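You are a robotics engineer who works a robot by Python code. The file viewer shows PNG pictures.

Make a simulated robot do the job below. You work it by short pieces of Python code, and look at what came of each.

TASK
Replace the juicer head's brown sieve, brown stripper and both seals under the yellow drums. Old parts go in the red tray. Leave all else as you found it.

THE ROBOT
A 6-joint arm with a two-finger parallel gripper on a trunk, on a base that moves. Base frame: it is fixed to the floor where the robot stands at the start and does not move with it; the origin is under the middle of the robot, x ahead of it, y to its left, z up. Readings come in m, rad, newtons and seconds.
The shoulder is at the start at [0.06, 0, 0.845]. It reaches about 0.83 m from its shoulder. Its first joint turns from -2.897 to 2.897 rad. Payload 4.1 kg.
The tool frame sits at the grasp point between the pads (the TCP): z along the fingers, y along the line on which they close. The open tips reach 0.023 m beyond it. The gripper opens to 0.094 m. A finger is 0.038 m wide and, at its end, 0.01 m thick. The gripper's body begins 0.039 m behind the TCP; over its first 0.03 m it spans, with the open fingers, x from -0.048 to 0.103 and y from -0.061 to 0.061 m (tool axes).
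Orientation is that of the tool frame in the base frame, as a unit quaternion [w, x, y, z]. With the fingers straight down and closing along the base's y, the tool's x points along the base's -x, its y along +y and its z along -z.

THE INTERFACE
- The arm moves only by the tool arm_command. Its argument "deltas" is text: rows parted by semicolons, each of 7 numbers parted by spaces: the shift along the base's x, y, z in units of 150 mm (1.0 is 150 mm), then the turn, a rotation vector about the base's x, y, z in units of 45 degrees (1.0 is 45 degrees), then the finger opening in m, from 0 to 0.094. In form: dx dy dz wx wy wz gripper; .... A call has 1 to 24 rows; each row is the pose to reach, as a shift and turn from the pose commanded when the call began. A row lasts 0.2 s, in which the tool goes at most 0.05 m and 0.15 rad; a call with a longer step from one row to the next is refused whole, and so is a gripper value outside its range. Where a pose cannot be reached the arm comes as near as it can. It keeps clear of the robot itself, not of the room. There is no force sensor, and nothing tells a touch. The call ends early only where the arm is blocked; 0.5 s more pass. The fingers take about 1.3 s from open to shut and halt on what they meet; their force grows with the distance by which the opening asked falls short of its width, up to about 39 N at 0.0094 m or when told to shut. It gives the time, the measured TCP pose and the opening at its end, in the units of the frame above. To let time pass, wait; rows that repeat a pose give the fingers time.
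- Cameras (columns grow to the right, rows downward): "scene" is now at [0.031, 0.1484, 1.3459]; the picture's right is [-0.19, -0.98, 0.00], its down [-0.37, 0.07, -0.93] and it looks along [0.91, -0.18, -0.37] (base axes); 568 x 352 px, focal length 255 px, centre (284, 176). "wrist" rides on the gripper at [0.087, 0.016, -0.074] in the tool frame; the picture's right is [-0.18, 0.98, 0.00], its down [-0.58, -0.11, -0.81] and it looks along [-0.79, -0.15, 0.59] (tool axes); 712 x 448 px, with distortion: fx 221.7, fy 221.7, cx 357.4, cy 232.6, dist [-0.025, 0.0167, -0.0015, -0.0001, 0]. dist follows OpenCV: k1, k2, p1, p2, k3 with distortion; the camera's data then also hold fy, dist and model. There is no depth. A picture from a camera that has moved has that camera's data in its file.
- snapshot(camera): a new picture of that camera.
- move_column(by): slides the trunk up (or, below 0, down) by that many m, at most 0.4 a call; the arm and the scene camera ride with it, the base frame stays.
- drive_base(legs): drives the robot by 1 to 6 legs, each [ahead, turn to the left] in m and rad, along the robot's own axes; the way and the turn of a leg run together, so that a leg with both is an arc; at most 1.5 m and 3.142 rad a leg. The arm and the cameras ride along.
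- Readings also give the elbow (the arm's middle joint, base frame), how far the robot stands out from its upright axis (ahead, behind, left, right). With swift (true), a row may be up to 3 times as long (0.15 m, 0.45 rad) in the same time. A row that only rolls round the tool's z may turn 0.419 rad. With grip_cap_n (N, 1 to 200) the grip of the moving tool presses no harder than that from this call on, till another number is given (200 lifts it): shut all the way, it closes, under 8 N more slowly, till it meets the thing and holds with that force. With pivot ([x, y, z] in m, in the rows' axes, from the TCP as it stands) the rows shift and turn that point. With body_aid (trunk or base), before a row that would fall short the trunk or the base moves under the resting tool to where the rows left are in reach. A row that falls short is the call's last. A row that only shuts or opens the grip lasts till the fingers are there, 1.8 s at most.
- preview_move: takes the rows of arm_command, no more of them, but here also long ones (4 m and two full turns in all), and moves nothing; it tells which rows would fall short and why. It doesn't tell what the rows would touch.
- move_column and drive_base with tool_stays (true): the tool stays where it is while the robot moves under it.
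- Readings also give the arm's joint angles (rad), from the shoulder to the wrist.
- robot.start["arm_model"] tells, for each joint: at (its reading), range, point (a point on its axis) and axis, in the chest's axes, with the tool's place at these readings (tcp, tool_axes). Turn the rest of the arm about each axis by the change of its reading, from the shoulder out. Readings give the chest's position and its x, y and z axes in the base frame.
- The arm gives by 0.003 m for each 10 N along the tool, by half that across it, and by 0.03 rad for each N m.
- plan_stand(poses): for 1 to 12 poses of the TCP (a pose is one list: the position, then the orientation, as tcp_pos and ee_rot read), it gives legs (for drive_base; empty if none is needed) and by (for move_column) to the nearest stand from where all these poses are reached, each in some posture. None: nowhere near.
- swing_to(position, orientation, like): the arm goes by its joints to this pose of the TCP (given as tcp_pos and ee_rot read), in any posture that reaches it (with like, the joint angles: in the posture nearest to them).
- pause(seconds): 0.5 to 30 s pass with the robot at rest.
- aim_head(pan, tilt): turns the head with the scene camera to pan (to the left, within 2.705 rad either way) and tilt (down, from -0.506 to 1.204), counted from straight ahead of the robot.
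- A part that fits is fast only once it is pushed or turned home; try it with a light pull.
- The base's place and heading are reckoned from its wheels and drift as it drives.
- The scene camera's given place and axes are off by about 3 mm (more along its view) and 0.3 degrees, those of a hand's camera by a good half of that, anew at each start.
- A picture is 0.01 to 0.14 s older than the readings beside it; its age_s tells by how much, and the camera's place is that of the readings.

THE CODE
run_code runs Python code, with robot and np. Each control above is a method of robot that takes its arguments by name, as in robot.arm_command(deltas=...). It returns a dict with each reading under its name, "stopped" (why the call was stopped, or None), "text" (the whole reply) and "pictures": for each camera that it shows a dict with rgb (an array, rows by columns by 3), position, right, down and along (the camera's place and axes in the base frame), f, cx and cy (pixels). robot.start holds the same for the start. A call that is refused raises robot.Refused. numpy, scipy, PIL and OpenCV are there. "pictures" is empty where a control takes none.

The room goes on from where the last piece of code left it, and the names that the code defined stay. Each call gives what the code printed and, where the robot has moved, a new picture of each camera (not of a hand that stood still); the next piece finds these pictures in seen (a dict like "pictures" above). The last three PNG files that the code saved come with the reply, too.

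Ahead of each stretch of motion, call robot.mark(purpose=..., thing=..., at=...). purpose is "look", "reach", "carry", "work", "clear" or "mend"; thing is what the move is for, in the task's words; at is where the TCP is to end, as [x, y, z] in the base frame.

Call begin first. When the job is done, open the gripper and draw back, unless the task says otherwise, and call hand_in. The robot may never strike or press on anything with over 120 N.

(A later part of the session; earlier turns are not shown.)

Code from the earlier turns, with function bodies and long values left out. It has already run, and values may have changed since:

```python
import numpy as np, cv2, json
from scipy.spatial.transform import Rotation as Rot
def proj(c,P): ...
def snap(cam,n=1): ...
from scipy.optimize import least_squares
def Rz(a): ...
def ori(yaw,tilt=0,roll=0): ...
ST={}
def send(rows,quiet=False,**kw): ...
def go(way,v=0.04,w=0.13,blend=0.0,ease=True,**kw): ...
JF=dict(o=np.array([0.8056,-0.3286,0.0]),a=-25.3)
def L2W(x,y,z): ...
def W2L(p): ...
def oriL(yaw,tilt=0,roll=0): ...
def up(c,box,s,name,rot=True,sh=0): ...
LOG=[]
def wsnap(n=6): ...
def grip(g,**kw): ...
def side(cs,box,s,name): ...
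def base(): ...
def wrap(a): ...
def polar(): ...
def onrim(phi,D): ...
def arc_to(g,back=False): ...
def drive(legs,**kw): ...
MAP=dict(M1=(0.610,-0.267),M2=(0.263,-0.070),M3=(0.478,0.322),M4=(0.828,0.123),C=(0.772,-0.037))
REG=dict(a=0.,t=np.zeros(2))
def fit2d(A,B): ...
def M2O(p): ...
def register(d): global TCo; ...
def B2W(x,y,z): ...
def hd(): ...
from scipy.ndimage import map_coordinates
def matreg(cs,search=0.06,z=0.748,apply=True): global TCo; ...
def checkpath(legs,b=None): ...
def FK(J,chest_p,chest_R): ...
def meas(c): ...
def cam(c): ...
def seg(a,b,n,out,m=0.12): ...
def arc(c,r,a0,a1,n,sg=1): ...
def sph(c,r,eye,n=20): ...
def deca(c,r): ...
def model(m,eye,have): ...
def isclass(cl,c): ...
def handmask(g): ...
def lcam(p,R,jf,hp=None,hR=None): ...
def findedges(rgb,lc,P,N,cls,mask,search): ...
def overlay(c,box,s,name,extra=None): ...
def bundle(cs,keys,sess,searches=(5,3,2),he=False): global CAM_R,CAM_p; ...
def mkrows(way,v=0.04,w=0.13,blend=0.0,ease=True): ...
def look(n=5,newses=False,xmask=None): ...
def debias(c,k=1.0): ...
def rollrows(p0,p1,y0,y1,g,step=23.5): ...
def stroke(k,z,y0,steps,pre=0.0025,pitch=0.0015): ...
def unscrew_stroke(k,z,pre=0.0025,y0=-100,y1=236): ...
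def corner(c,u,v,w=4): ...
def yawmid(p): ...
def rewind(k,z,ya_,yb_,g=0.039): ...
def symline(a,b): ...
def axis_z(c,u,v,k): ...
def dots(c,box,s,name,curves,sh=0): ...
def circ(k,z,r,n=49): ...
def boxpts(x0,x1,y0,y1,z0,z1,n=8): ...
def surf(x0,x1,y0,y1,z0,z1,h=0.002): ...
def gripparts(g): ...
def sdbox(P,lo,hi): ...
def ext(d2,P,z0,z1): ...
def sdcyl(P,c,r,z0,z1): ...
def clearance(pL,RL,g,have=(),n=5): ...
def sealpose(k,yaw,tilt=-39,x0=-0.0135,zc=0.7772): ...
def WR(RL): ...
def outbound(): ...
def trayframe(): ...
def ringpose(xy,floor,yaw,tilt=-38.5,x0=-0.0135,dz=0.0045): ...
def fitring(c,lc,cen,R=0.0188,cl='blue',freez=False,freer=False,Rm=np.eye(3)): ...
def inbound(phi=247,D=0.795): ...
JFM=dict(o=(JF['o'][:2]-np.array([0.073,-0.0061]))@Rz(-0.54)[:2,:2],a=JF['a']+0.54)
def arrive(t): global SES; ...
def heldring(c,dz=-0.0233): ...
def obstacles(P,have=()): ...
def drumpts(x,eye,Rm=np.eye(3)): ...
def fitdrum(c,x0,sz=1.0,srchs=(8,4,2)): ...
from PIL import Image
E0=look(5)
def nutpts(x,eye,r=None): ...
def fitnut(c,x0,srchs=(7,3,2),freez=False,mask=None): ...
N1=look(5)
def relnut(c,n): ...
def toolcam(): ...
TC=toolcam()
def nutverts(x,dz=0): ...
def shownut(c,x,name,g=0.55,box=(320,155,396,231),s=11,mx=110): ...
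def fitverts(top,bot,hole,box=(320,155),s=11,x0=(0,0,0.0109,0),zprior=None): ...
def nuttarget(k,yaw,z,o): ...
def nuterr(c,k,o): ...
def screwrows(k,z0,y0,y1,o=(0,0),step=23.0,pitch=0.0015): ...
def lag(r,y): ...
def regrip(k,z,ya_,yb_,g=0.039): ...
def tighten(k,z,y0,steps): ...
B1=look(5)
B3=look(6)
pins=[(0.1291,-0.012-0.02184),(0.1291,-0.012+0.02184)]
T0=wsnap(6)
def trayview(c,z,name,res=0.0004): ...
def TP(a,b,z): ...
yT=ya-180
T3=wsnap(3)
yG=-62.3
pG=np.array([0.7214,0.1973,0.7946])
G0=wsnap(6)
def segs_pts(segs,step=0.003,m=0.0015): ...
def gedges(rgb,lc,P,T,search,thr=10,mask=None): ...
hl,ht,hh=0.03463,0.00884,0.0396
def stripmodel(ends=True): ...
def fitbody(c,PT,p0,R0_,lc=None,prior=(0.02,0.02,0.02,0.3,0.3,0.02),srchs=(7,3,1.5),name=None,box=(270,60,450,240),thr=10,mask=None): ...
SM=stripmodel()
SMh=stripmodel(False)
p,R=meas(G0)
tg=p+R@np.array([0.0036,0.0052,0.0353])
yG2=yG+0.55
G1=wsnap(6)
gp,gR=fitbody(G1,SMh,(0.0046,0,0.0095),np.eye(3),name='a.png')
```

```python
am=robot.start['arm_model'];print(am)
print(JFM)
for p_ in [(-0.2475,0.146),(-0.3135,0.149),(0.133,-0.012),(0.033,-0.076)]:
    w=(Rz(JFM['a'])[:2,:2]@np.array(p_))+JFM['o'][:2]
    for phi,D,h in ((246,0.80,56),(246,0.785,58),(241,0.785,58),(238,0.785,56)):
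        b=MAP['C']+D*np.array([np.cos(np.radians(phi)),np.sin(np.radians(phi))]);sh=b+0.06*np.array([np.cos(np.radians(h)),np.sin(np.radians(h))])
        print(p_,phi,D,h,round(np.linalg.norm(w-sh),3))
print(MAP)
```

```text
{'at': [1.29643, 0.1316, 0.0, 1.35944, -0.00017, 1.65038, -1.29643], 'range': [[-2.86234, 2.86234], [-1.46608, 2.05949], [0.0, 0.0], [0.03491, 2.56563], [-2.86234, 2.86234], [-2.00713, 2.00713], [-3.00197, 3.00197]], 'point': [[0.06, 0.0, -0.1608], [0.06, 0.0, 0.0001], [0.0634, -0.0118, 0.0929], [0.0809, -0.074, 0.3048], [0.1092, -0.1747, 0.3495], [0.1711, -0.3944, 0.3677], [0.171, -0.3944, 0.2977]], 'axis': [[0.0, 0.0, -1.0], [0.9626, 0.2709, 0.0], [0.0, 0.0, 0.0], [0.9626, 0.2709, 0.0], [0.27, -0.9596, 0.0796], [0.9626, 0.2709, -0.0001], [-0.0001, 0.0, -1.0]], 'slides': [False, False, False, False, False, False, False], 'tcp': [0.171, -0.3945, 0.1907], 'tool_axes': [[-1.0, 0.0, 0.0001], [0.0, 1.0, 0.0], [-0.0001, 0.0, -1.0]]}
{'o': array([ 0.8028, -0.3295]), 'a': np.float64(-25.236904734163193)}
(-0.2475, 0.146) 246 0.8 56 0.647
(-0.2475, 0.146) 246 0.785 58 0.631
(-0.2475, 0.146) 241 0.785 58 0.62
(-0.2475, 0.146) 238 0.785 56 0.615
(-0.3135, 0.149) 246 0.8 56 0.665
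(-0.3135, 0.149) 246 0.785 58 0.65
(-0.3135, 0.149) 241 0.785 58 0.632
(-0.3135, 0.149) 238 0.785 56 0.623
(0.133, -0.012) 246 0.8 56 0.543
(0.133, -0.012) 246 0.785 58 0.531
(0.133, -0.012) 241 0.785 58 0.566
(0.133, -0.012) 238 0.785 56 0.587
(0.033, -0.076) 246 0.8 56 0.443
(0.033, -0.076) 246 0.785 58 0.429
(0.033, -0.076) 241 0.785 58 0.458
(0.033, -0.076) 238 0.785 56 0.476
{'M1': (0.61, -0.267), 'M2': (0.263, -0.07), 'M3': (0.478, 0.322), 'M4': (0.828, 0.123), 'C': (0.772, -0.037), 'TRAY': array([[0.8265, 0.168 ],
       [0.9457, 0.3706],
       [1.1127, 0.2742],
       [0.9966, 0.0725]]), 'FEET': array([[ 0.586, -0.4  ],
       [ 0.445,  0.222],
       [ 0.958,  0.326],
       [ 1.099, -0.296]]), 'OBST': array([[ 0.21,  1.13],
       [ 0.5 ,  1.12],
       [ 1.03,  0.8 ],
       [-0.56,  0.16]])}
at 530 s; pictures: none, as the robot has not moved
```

```python
robot.mark(purpose='carry',thing='new green stripper',at=[float(x) for x in np.r_[M2O(JFM['o']+Rz(JFM['a'])[:2,:2]@np.array([0.133,-0.012])),0.821]])
r=go([(ST['p']+[0,0,0.07],None,0.0),(np.array([0.93,0.26,0.97]),ori(-68),0.0),(B2W(0.33,-0.35,0.99),ori(hd()-81.6),0.0)],v=0.04,blend=0.025)
G2=wsnap(4);gp,gR=fitbody(G2,SMh,gp,gR)
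Stray=snap('scene',5)
leg=arc_to(onrim(172+REG['a'],0.81),back=True);b,g=checkpath([leg]);assert g>0.04
drive([leg]);Sx=snap('scene',3);matreg([Sx],z=0.746)
leg=arc_to(onrim(243+REG['a'],0.785),back=True);b,g=checkpath([leg]);print(leg)
Image.fromarray(Stray['rgb']).crop((230,90,450,220)).resize((1320,780),Image.LANCZOS).save('a.png')
```

```text
t 533.2 tcp [1.1309 0.3444 0.991 ] err mm [0.9 0.5 1. ] rot err deg [ 0.16  0.02 -0.18] w 0.0691 J [0.909, 0.239, 0.0, 1.649, 0.002, 1.255, 0.515] chest z 0.9445
  body n 141 / 141 res 0.21 p mm [ 3.92 -0.13  7.88] rot [-0.16  0.04 -0.19]
end [0.2049 0.0548] 87.5 rim gap 0.112 foot gap 0.134 other 0.169
t 537.8 tcp [0.5899 0.3561 0.9912] q [-0.002 -0.018  1.     0.   ] w 0.0691 base [0.2089, 0.0631, 1.459] J [0.911, 0.241, 0.0, 1.649, 0.002, 1.255, 0.515] chest z 0.944 stopped None
polar [171.808   0.807  83.595]
matreg a -2.45 t [ 0.237  -0.0162] inliers 85 / 87 normals sv [6.6 6.5]
polar [169.399   0.812  83.595]
end [ 0.6207 -0.7698] 149.0 rim gap 0.127 foot gap 0.117 other 0.257
[np.float64(-0.9815936483257383), np.float64(1.14199835480212)]
at 538 s; pictures: scene, wrist, a.png
```

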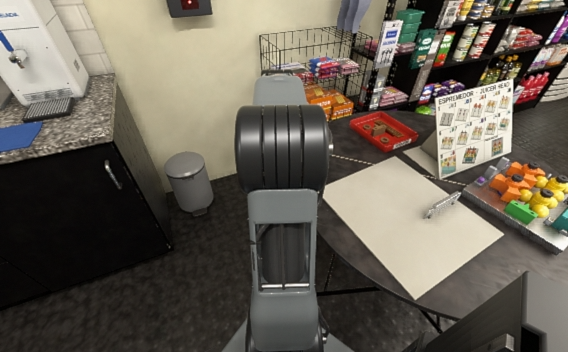

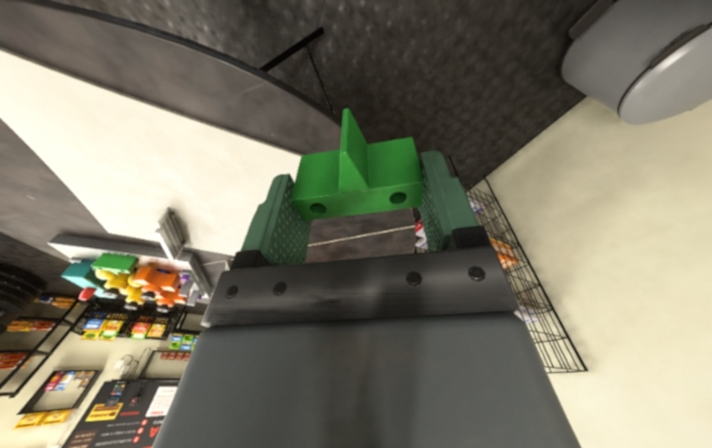

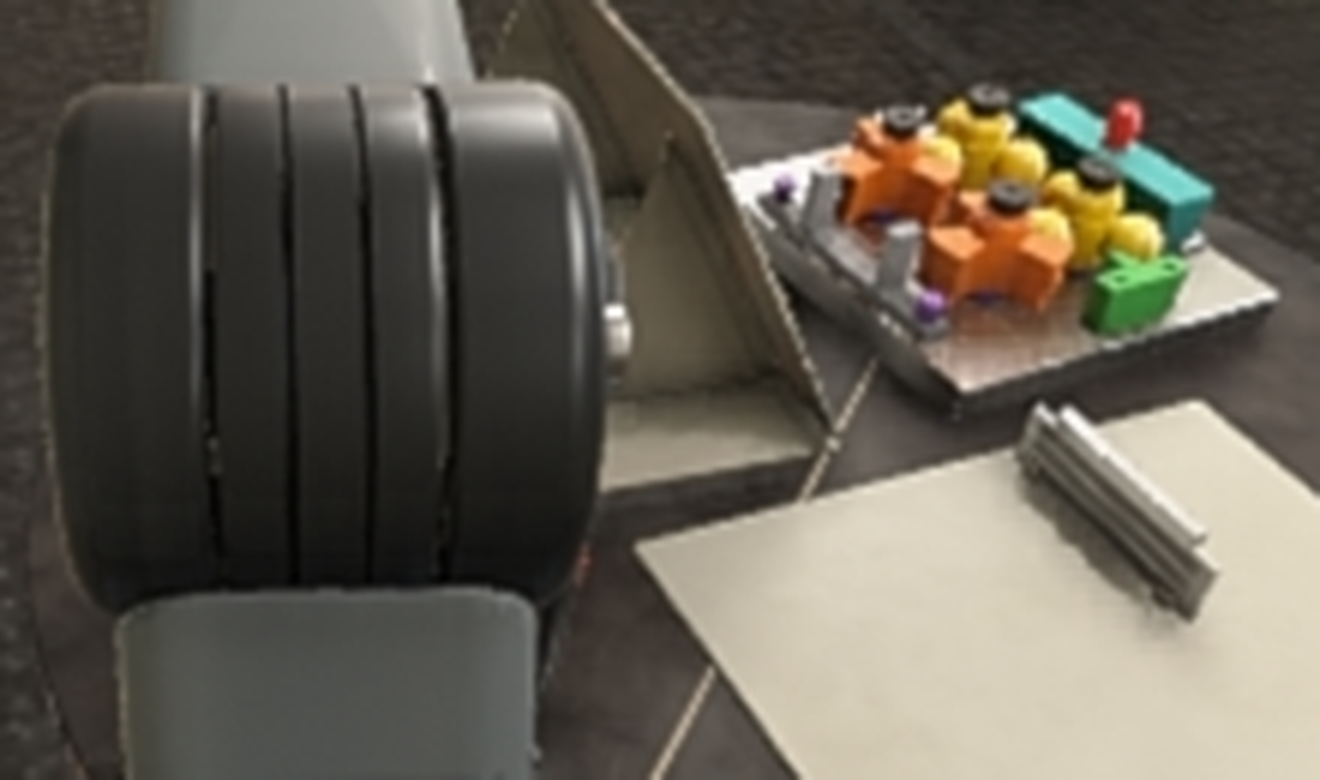

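```python
leg=arc_to(onrim(243+REG['a'],0.778),back=True);b,g=checkpath([leg]);assert g>0.04
drive([leg]);Sx=snap('scene',3);matreg([Sx],z=0.746)
t=wrap(np.radians(58+REG['a'])-base()[2])*1.02;b,g=checkpath([[0,t]]);print(t,g)
```

```text
end [ 0.6242 -0.7637] 149.7 rim gap 0.122 foot gap 0.11 other 0.256
t 542.9 tcp [ 0.536  -0.2907  0.991 ] q [-0.001 -0.544  0.839 -0.001] w 0.0691 base [0.6275, -0.7629, 2.569] J [0.911, 0.241, 0.0, 1.648, 0.002, 1.255, 0.515] chest z 0.9439 stopped None
polar [240.734   0.776 147.193]
matreg a -4.45 t [0.2653 0.0088] inliers 58 / 58 normals sv [5.7 5. ]
polar [239.055   0.787 147.193]
end [ 0.6275 -0.7629] 51.7 rim gap 0.053 foot gap 0.04 other 0.993
-1.6670844292825138 0.04037616873235955
at 543 s; pictures: scene, wrist
```

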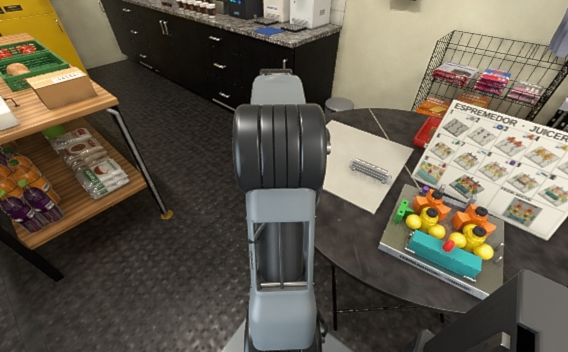

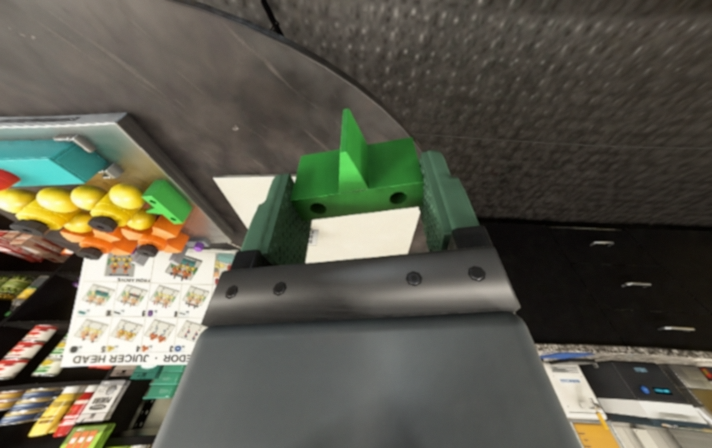

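```python
Sj=arrive(t)
r=go([(L2W(0.15,-0.05,0.95),oriL(0),0.0),(L2W(0.133,-0.012,0.925),oriL(0),0.0),(L2W(0.133,-0.012,0.895),oriL(0),0.0)],v=0.04,blend=0.02,quiet=True)
G3=look(6,newses=True);print(JF)
overlay(G3,(100,0,650,300),2.5,'a.png')
Image.fromarray(Sj['rgb']).resize((1420,880),Image.LANCZOS).save('b.png')
```

```text
t 547.4 tcp [ 1.1031 -0.6972  0.9906] q [-0.001  0.238  0.971  0.   ] w 0.0691 base [0.6262, -0.7597, 0.941] J [0.911, 0.243, 0.0, 1.646, 0.002, 1.257, 0.513] chest z 0.9444 stopped None
polar [238.853   0.785  53.915]
matreg a -1.57 t [ 0.2272 -0.0078] inliers 87 / 87 normals sv [6.6 6.5]
polar [241.817   0.787  53.915]
{'o': array([ 1.0207, -0.3592,  0.    ]), 'a': np.float64(-26.804752823604556)} [ 0.226  -0.2646  0.9906]
pts [55] median res px 0.21 pose corr [[-0.0, -0.0, -0.4, -0.2, -0.1, 0.0]]
  TCP local mm [134.1 -10.9 894.8] cmd [133.6 -12.  895. ] yaw/-tilt/roll [-0.02 -0.09  0.2 ] w 0.0691
{'o': array([ 1.0203, -0.3586,  0.    ]), 'a': np.float64(-26.952000101039406)}
at 551 s; pictures: scene, wrist, a.png, b.png
```

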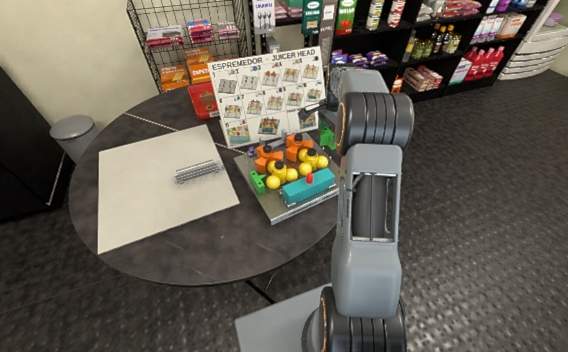

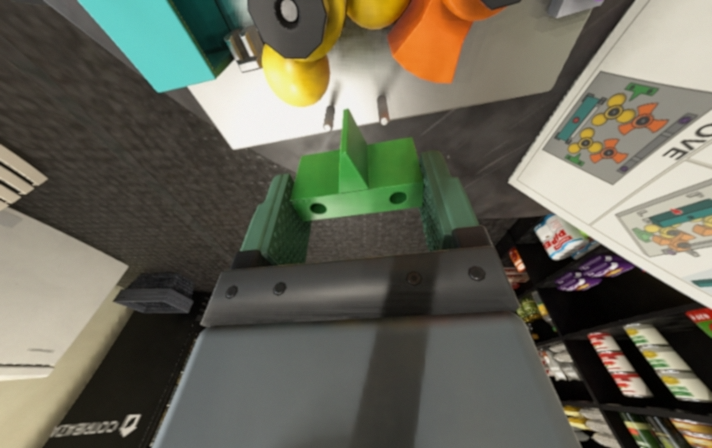

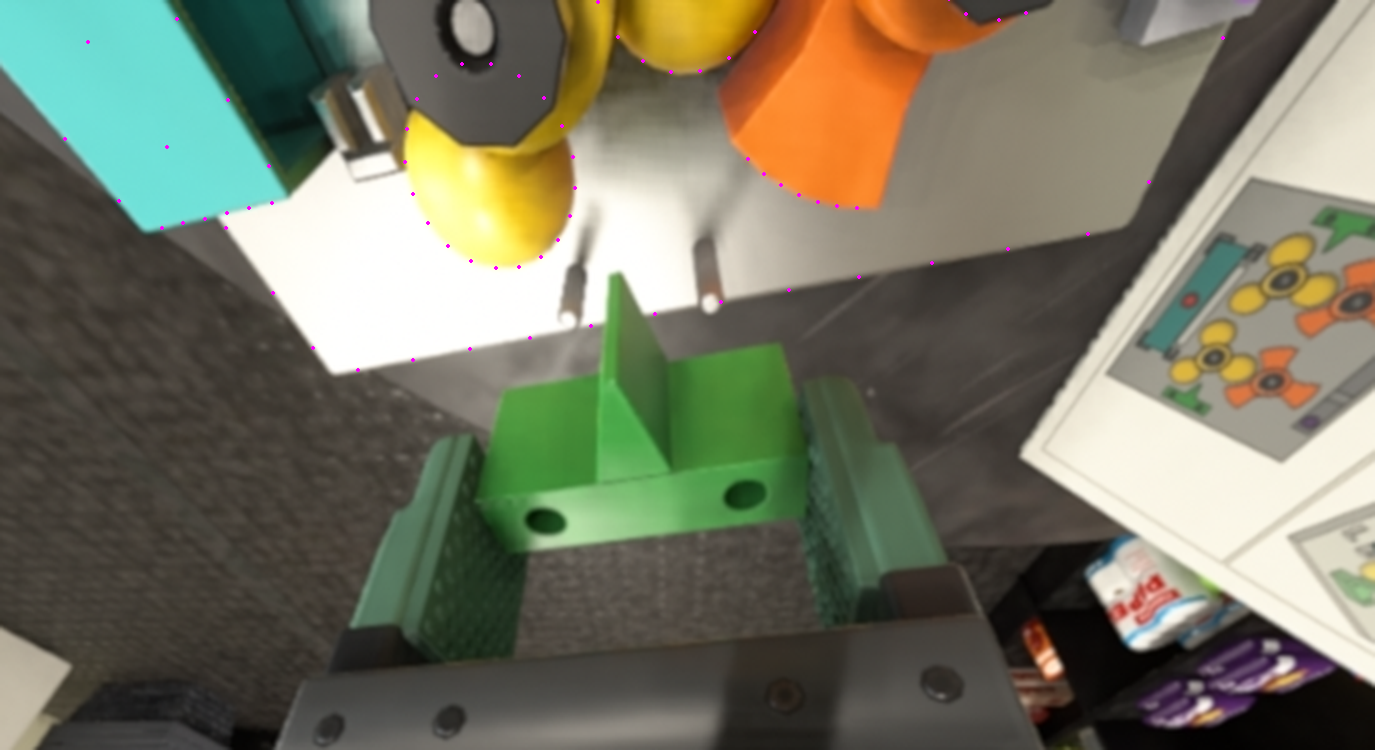

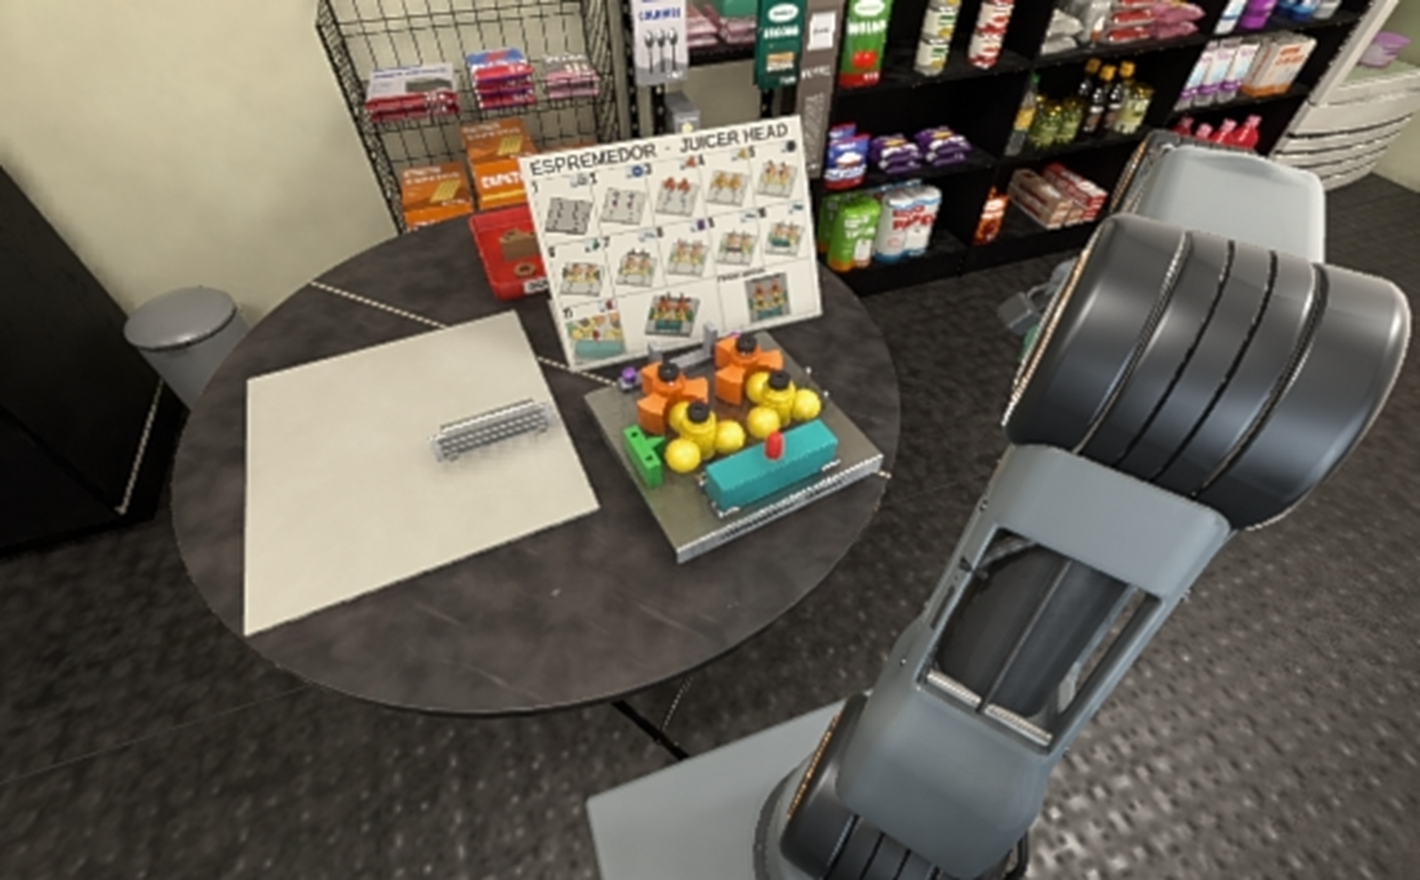

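```python
def striperr(c,refit=True):
    global gp,gR
    if refit: gp,gR=fitbody(c,SMh,gp,gR,srchs=(3,1.5))
    Rt=Rz(-JF['a'])@c['fit'][1];out=[]
    for q,pin in zip((-1,1),pins):
        h=c['L']+Rt@(gp+gR@np.array([0,q*0.02184,hh]));out.append(np.r_[h[:2]-pin,h[2]])
    out=np.array(out);print('  holes vs pins mm',np.round(out*1000,2).tolist());return out
striperr(G3)
pS=np.array([0.1291+gp[0],-0.0120-gp[1]])
debias(G3,0.5)
r=go([(L2W(*pS,0.872),oriL(-0.1),0.0),(L2W(*pS,0.860),oriL(-0.1),0.0)],v=0.012,quiet=True)
G4=look(6);e=striperr(G4)
dots(G4,(280,90,440,230),6,'a.png',[(circ(p_,z,rr,17),c_) for p_,zt in zip(pins,(0.803,0.809)) for z,rr,c_ in ((0.773,0.0035,(255,0,0)),(zt,0.003,(255,0,255)))])
```

```text
body n 138 / 141 res 0.12 p mm [ 4.33 -0.05  7.62] rot [-0.38 -0.36 -0.53]
  holes vs pins mm [[1.17, 1.5, 847.36], [0.78, 1.5, 847.79]]
pts [55] median res px 0.26 pose corr [[-0.7, 0.4, 1.0, 0.4, -0.1, -0.5]]
  TCP local mm [133.2 -12.7 861.3] cmd [133.4 -12.  860. ] yaw/-tilt/roll [ 0.07  0.09 -0.29] w 0.0691
  body n 139 / 141 res 0.14 p mm [ 4.35 -0.04  7.62] rot [-0.32 -0.64 -0.37]
  holes vs pins mm [[0.31, -0.7, 814.1], [-0.02, -0.71, 814.13]]
at 553 s; pictures: scene, wrist, a.png
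```

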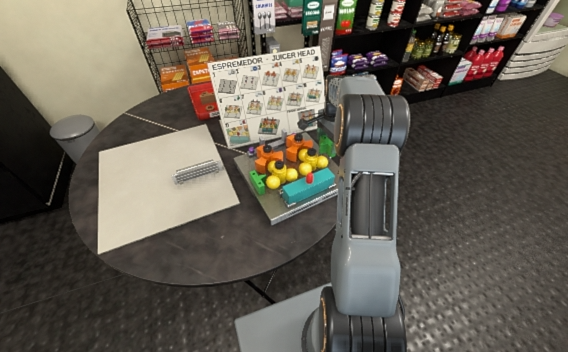

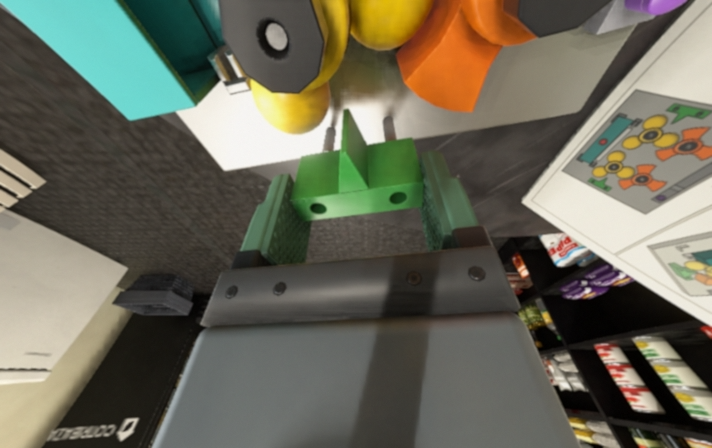

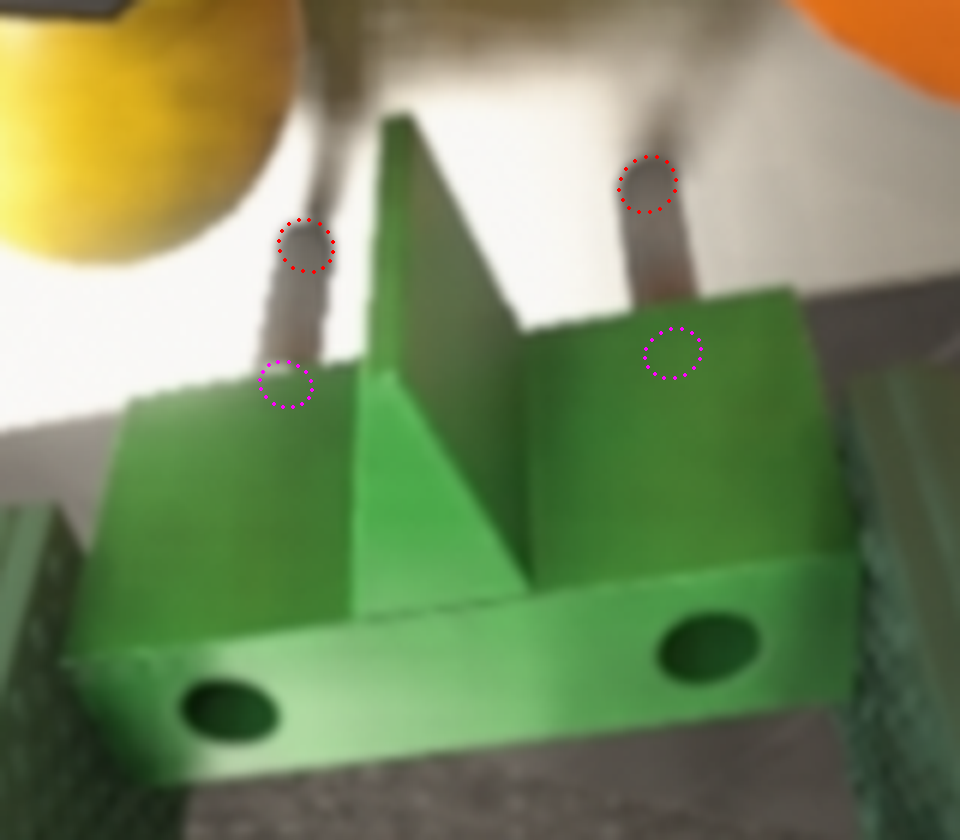

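```python
debias(G4,0.6)
r=go([(L2W(*pS,0.858),oriL(-0.15),0.0),(L2W(*pS,0.8515),oriL(-0.15),0.0)],v=0.003)
G5=look(6);e=striperr(G5)
if G5['L'][2]<0.8530:
    r=go([(L2W(*pS,0.8445),oriL(-0.15),0.0)],v=0.003)
    G6=look(6);e=striperr(G6)
```

```text
t 554.0 tcp [ 1.1345 -0.4296  0.8511] err mm [ 0.6  0.1 -0.4] rot err deg [ 0.08 -0.14  0.03] w 0.0691 J [0.407, 0.726, 0.0, 1.33, 0.0, 1.082, 1.011] chest z 0.9444
pts [51] median res px 0.18 pose corr [[-0.8, 0.1, 0.6, -0.0, 0.0, 0.4]]
  TCP local mm [133.5 -11.7 852.1] cmd [133.4 -12.  851.5] yaw/-tilt/roll [ 0.03 -0.12  0.15] w 0.0691
  body n 139 / 141 res 0.15 p mm [ 4.25 -0.08  7.72] rot [-0.22 -0.59 -0.24]
  holes vs pins mm [[0.81, 0.5, 804.62], [0.6, 0.5, 804.9]]
t 555.0 tcp [ 1.1334 -0.4291  0.8446] err mm [-0.5  0.6  0.1] rot err deg [ 0.08 -0.14  0.03] w 0.0691 J [0.407, 0.737, 0.0, 1.335, 0.0, 1.068, 1.011] chest z 0.9444
pts [50] median res px 0.18 pose corr [[-0.6, -0.4, 0.7, -0.2, 0.1, 0.7]]
  TCP local mm [133.7 -11.7 845.4] cmd [133.4 -12.  844.5] yaw/-tilt/roll [ 0.02 -0.09  0.14] w 0.0691
  body n 141 / 141 res 0.16 p mm [ 4.18 -0.1   7.81] rot [-0.15 -0.6  -0.18]
  holes vs pins mm [[0.97, 0.45, 797.87], [0.82, 0.45, 798.09]]
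at 555 s; pictures: scene, wrist
```

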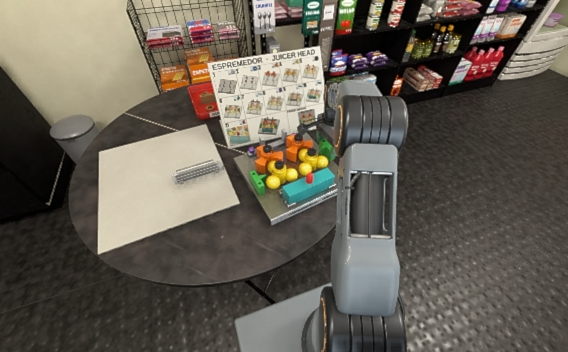

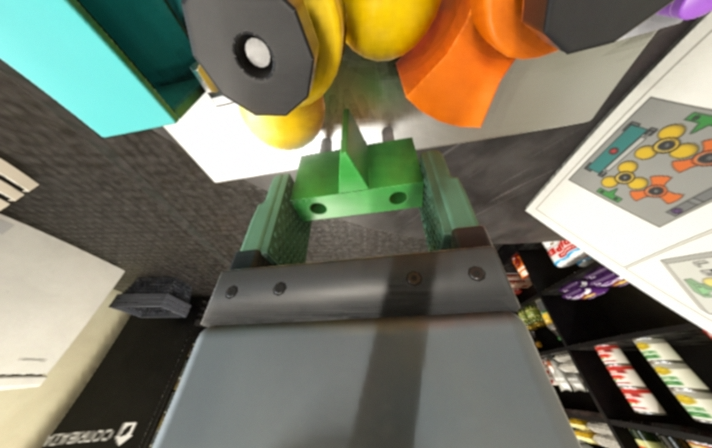

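```python
pS2=pS+[-0.0004,-0.0002]
r=go([(L2W(*pS2,0.824),oriL(-0.1),0.0)],v=0.007,ease=False)
if abs(r['tcp_pos'][2]-0.824)<0.002:
    robot.mark(purpose='work',thing='new green stripper',at=[float(x) for x in L2W(*pS2,0.8205)])
    r=go([(L2W(*pS2,0.8145),oriL(-0.1),0.0)],v=0.003)
G7=look(6);e=striperr(G7)
side([B1,G7],(270,90,450,250),4,'a.png')
```

```text
t 555.9 tcp [ 1.1326 -0.4291  0.8226] err mm [-0.8  0.6 -1.4] rot err deg [-0.08 -0.33  0.23] w 0.0691 J [0.405, 0.763, 0.0, 1.354, -0.002, 1.021, 1.012] chest z 0.9444
t 557.1 tcp [ 1.1338 -0.4303  0.8195] err mm [ 0.4 -0.6  5. ] rot err deg [-0.08 -0.33  0.23] w 0.0691 J [0.405, 0.771, 0.0, 1.354, -0.002, 1.014, 1.012] chest z 0.9446
pts [30] median res px 0.17 pose corr [[-0.7, 0.2, 0.8, 0.0, 0.2, -0.1]]
  TCP local mm [133.4 -12.5 819.8] cmd [133.  -12.2 814.5] yaw/-tilt/roll [ 0.08 -0.21  0.13] w 0.0691
  body n 109 / 141 res 0.15 p mm [ 4.34 -0.05  7.66] rot [-0.43 -0.49 -0.46]
  holes vs pins mm [[0.69, -0.16, 772.31], [0.28, -0.17, 772.73]]
at 557 s; pictures: scene, wrist, a.png
```

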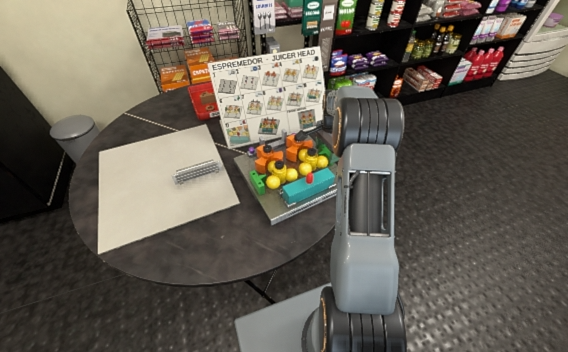

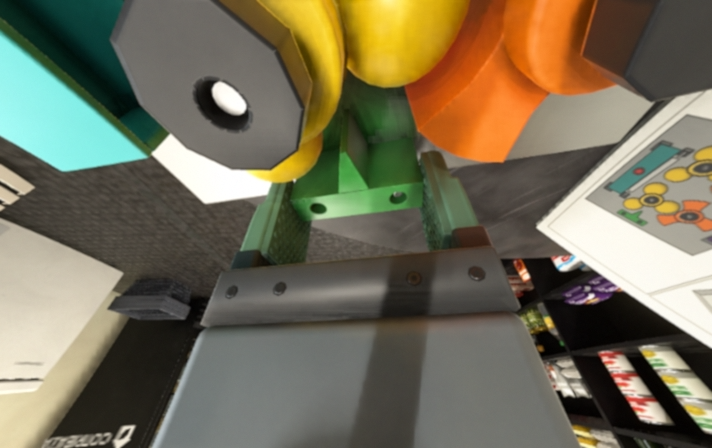

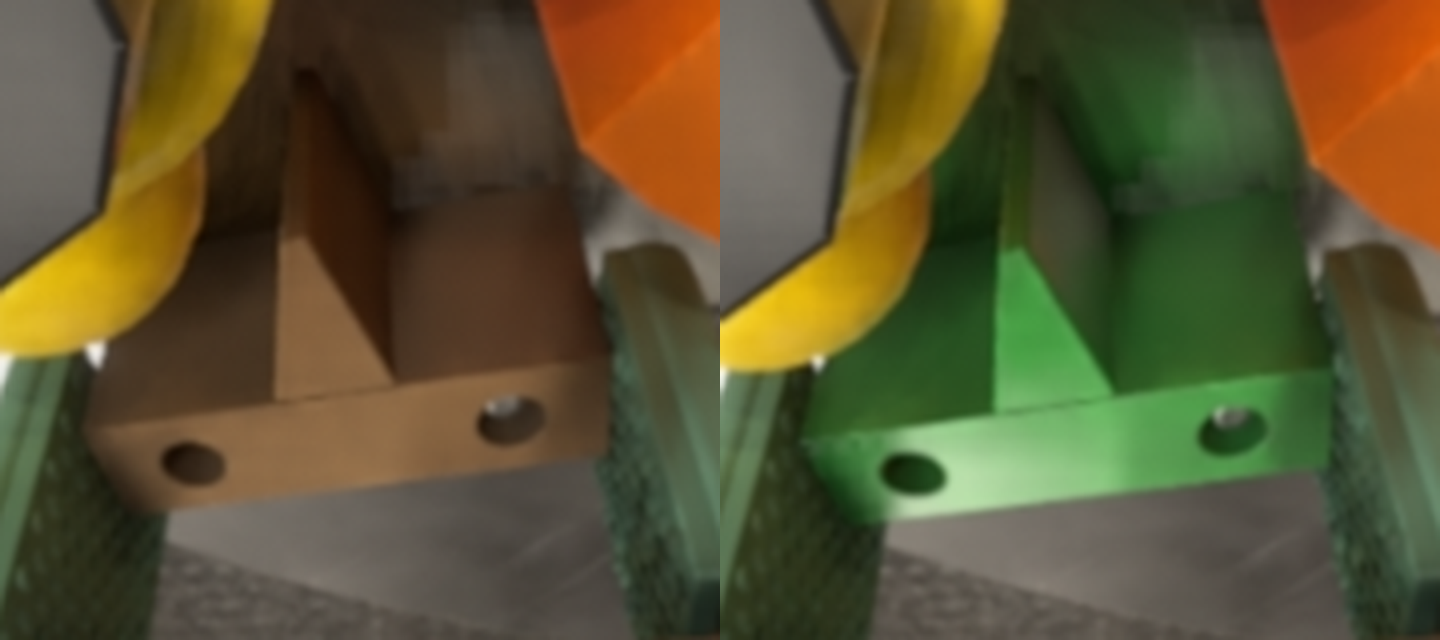

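```python
r=go([(L2W(*pS2,0.8222),oriL(-0.1),0.0)],v=0.004)
G8=look(6);e=striperr(G8)
side([G7,G8],(270,90,450,250),4,'a.png')
```

```text
t 558.0 tcp [ 1.134  -0.4287  0.8228] err mm [0.6 1.  0.6] rot err deg [-0.08 -0.33  0.23] w 0.0691 J [0.403, 0.766, 0.0, 1.354, -0.003, 1.018, 1.014] chest z 0.9443
pts [37] median res px 0.19 pose corr [[-1.0, -0.4, 0.6, -0.0, 0.4, 0.1]]
  TCP local mm [132.9 -11.6 823.2] cmd [133.  -12.2 822.2] yaw/-tilt/roll [ 0.09 -0.24  0.12] w 0.0691
  body n 123 / 141 res 0.16 p mm [ 4.28 -0.07  7.71] rot [-0.36 -0.35 -0.41]
  holes vs pins mm [[0.12, 0.73, 775.64], [-0.26, 0.72, 776.01]]
at 558 s; pictures: scene, wrist, a.png
```

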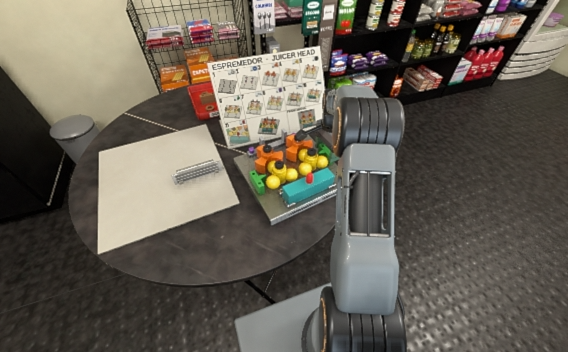

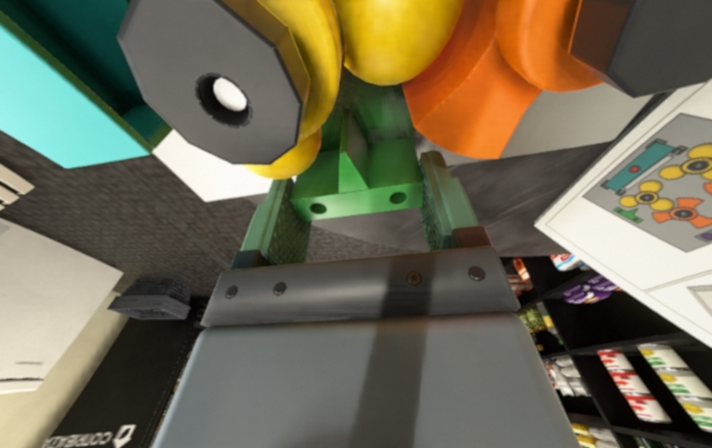

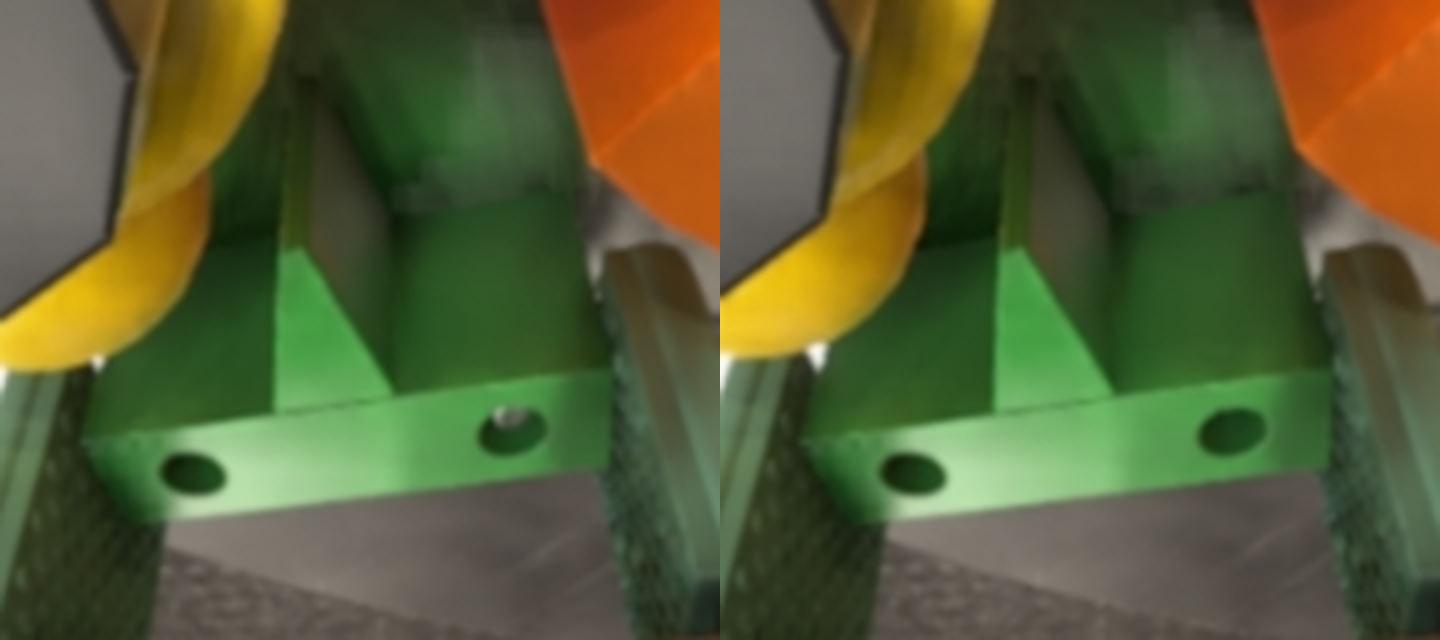

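```python
robot.mark(purpose='work',thing='new green stripper',at=[float(x) for x in L2W(*pS2,0.8200)])
r=go([(L2W(*pS2,0.8595),oriL(-0.1),0.0)],v=0.012,quiet=True)
G9=look(6);e=striperr(G9)
d=e[:,:2].mean(0)-np.array([0.0003,0])
ST['p']=ST['p']+0.6*(Rz(JF['a'])@np.r_[G9['L'][:2]-W2L(ST['p'])[:2],0])
r=go([(L2W(*pS2,0.8575),oriL(-0.15),0.0),(L2W(*pS2,0.8465),oriL(-0.15),0.0)],v=0.003,ease=False)
G10=look(4);e=striperr(G10)
if G10['L'][2]<0.8485:
    r=go([(L2W(*pS2,0.827),oriL(-0.15),0.0)],v=0.007,ease=False,quiet=True)
    r=go([(L2W(*pS2,0.8190),oriL(-0.15),0.0)],v=0.002)
    G11=look(6);e=striperr(G11)
    side([G7,G11],(270,90,450,250),4,'a.png')
```

```text
pts [56] median res px 0.23 pose corr [[-0.9, 0.0, 0.6, 0.1, 0.1, 0.0]]
  TCP local mm [134.  -13.  859.8] cmd [133.  -12.2 859.5] yaw/-tilt/roll [ 0.03 -0.19  0.15] w 0.0691
  body n 138 / 141 res 0.13 p mm [ 4.32 -0.05  7.66] rot [-0.3  -0.65 -0.35]
  holes vs pins mm [[1.3, -0.68, 812.41], [1.01, -0.69, 812.75]]
t 560.8 tcp [ 1.1338 -0.4302  0.8464] err mm [ 0.4 -0.5 -0.1] rot err deg [-0.03 -0.11  0.17] w 0.0691 J [0.405, 0.731, 0.0, 1.339, 0.0, 1.07, 1.011] chest z 0.9444
pts [50] median res px 0.22 pose corr [[-0.6, 0.5, 0.8, 0.5, -0.1, -0.2]]
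  TCP local mm [133.  -12.  847.3] cmd [133.  -12.2 846.5] yaw/-tilt/roll [ 0.04 -0.13  0.11] w 0.0691
  body n 141 / 141 res 0.16 p mm [ 4.13 -0.07  7.84] rot [-0.09 -0.55 -0.1 ]
  holes vs pins mm [[0.32, 0.09, 799.75], [0.21, 0.09, 799.9]]
t 563.2 tcp [ 1.1334 -0.4287  0.8198] err mm [-0.   1.   0.8] rot err deg [-0.05 -0.22  0.28] w 0.0691 J [0.403, 0.771, 0.0, 1.353, -0.003, 1.014, 1.014] chest z 0.9445
pts [38] median res px 0.19 pose corr [[-0.9, -0.3, 0.6, -0.0, 0.1, 0.0]]
  TCP local mm [132.8 -11.5 820.7] cmd [133.  -12.2 819. ] yaw/-tilt/roll [ 0.11 -0.19  0.09] w 0.0691
  body n 111 / 141 res 0.16 p mm [ 4.33 -0.08  7.68] rot [-0.33 -0.37 -0.4 ]
  holes vs pins mm [[0.02, 0.7, 773.29], [-0.37, 0.7, 773.61]]
at 563 s; pictures: scene, wrist, a.png
```

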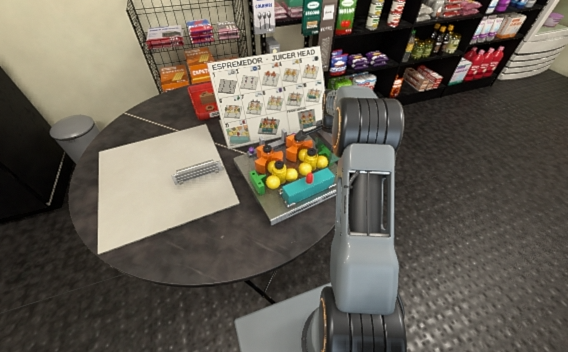

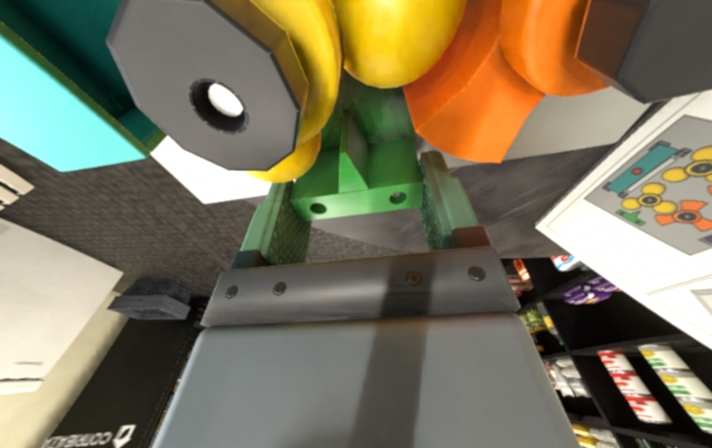

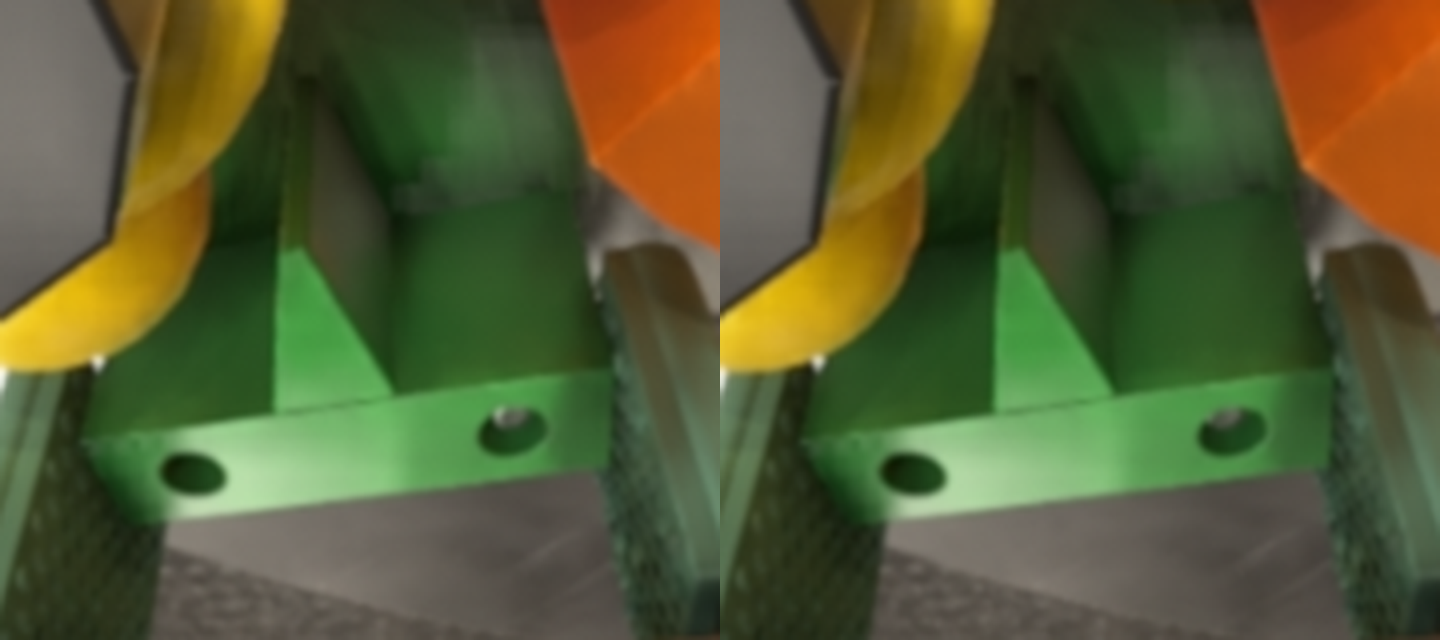

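```python
pS3=pS2+[0.0001,-0.0005]
r=go([(L2W(*pS3,0.8100),oriL(-0.15),0.0)],v=0.003)
G12=look(6);e=striperr(G12)
r=go([(L2W(*pS3,0.8208),oriL(-0.15),0.0)],v=0.004)
G13=look(6);e=striperr(G13)
side([G12,G13],(270,90,450,250),4,'a.png')
```

```text
t 564.3 tcp [ 1.1334 -0.4287  0.8198] err mm [0.1 1.5 9.8] rot err deg [-0.05 -0.22  0.28] w 0.0691 J [0.403, 0.775, 0.0, 1.349, -0.003, 1.016, 1.014] chest z 0.9446
pts [39] median res px 0.20 pose corr [[-0.9, -0.3, 0.5, 0.0, 0.1, 0.0]]
  TCP local mm [132.8 -11.5 820.6] cmd [133.1 -12.7 810. ] yaw/-tilt/roll [ 0.11 -0.18  0.1 ] w 0.0691
  body n 113 / 141 res 0.15 p mm [ 4.26 -0.09  7.74] rot [-0.39 -0.53 -0.47]
  holes vs pins mm [[0.21, 0.76, 773.11], [-0.23, 0.75, 773.48]]
t 565.3 tcp [ 1.1333 -0.4288  0.8198] err mm [ 0.   1.4 -1. ] rot err deg [-0.08 -0.33  0.28] w 0.0691 J [0.403, 0.768, 0.0, 1.356, -0.003, 1.012, 1.014] chest z 0.9434
pts [38] median res px 0.22 pose corr [[-0.9, -0.2, 0.5, 0.1, 0.3, 0.0]]
  TCP local mm [132.8 -11.6 820.7] cmd [133.1 -12.7 820.8] yaw/-tilt/roll [ 0.1  -0.24  0.14] w 0.0691
  body n 109 / 141 res 0.15 p mm [ 4.33 -0.07  7.67] rot [-0.25 -0.45 -0.4 ]
  holes vs pins mm [[0.09, 0.66, 773.26], [-0.3, 0.65, 773.55]]
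at 565 s; pictures: scene, wrist, a.png
```

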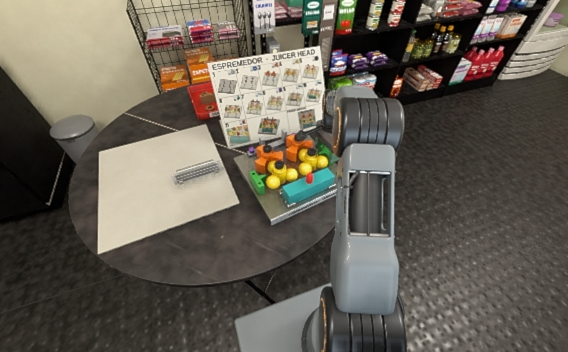

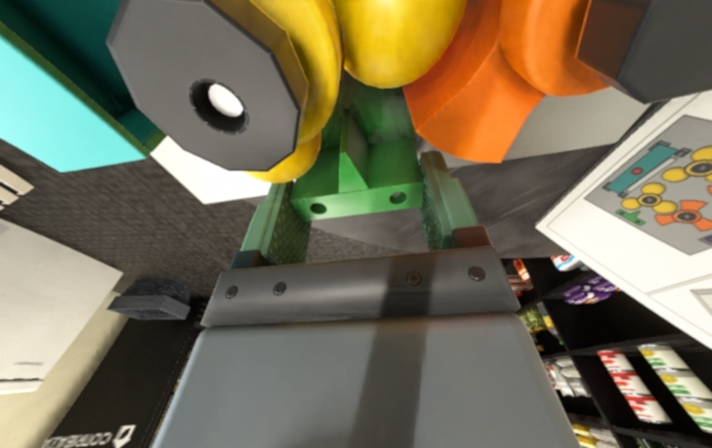

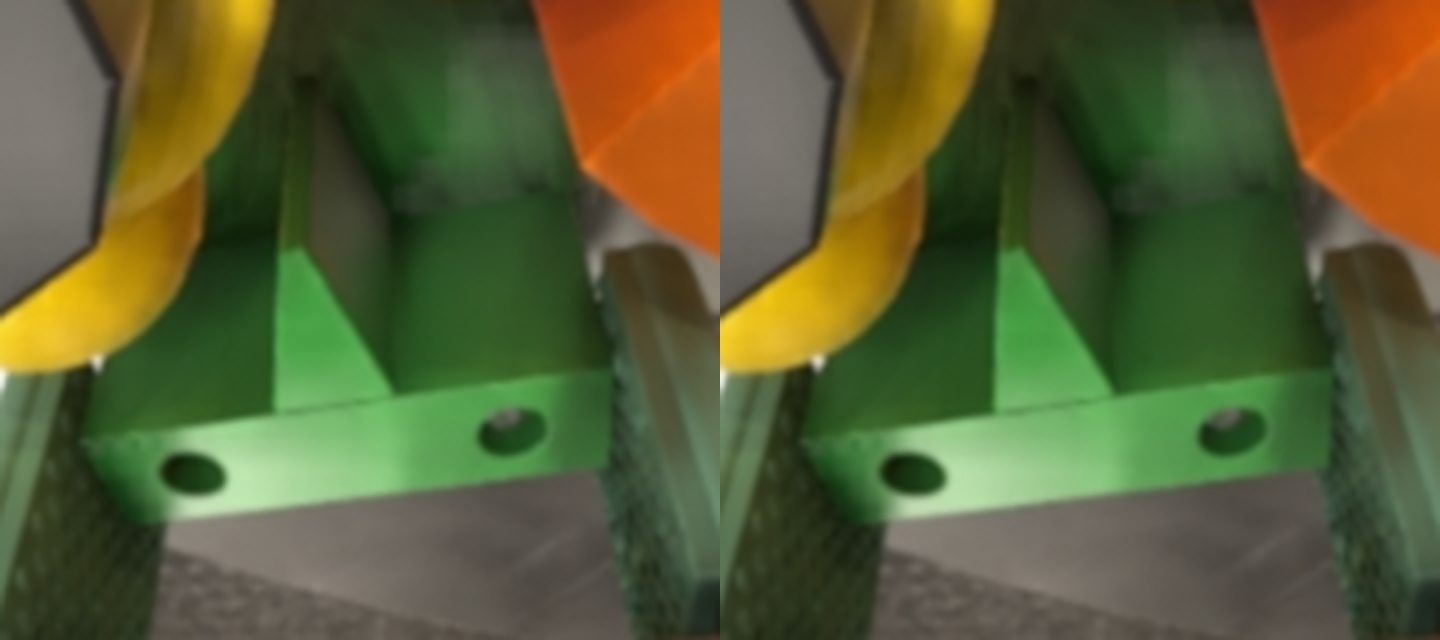

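```python
for i,c in enumerate(LOG[:16]): print(i,np.round(c['pm'],4),c['g'],c['base'],'fit' in c, 'JF' in c, np.round(c.get('L',[0]),4))
up(E0,(540,60,712,270),5,'a.png');up(N1,(130,200,330,320),6,'b.png')
```

```text
0 [ 0.8671 -0.4315  0.9756] 0.0941 [0.4593, -0.7548, 0.997] True True [0]
1 [ 0.8016 -0.4114  0.891 ] 0.0216 [0.4593, -0.7548, 0.997] True True [0]
2 [ 0.8038 -0.4125  0.846 ] 0.0186 [0.4593, -0.7548, 0.997] True True [0]
3 [ 0.8033 -0.412   0.8465] 0.011 [0.4593, -0.7548, 0.997] False True [0]
4 [ 0.8034 -0.4109  0.8493] 0.011 [0.4593, -0.7548, 0.997] False True [0]
5 [ 0.8028 -0.4109  0.8722] 0.011 [0.4593, -0.7548, 0.997] True True [0]
6 [ 0.8029 -0.4123  0.9873] 0.011 [0.4593, -0.7548, 0.997] True True [0]
7 [0.4626 0.2192 0.9864] 0.011 [0.6278, 0.6734, 0.031] False False [0]
8 [1.064  0.1957 0.8509] 0.011 [0.6277, 0.6734, 0.031] False False [0]
9 [1.0523 0.1991 0.8087] 0.011 [0.6277, 0.6734, 0.031] False False [0]
10 [0.3923 0.3724 0.9993] 0.0497 [0.0675, 0.0125, 1.65] False False [0]
11 [ 0.9778 -0.6504  0.9996] 0.0497 [0.5118, -0.7572, 1.039] False True [0]
12 [ 0.9164 -0.3903  0.9298] 0.0456 [0.5118, -0.7572, 1.039] True True [0]
13 [ 0.9133 -0.3909  0.8792] 0.0404 [0.5118, -0.7572, 1.039] True True [0]
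14 [ 0.9129 -0.3904  0.8643] 0.0404 [0.5118, -0.7572, 1.039] True True [ 0.0576 -0.0253  0.8649]
15 [ 0.9126 -0.3893  0.8647] 0.0272 [0.5118, -0.7572, 1.039] True True [ 0.0581 -0.0244  0.8656]
at 565 s; pictures: a.png, b.png
```

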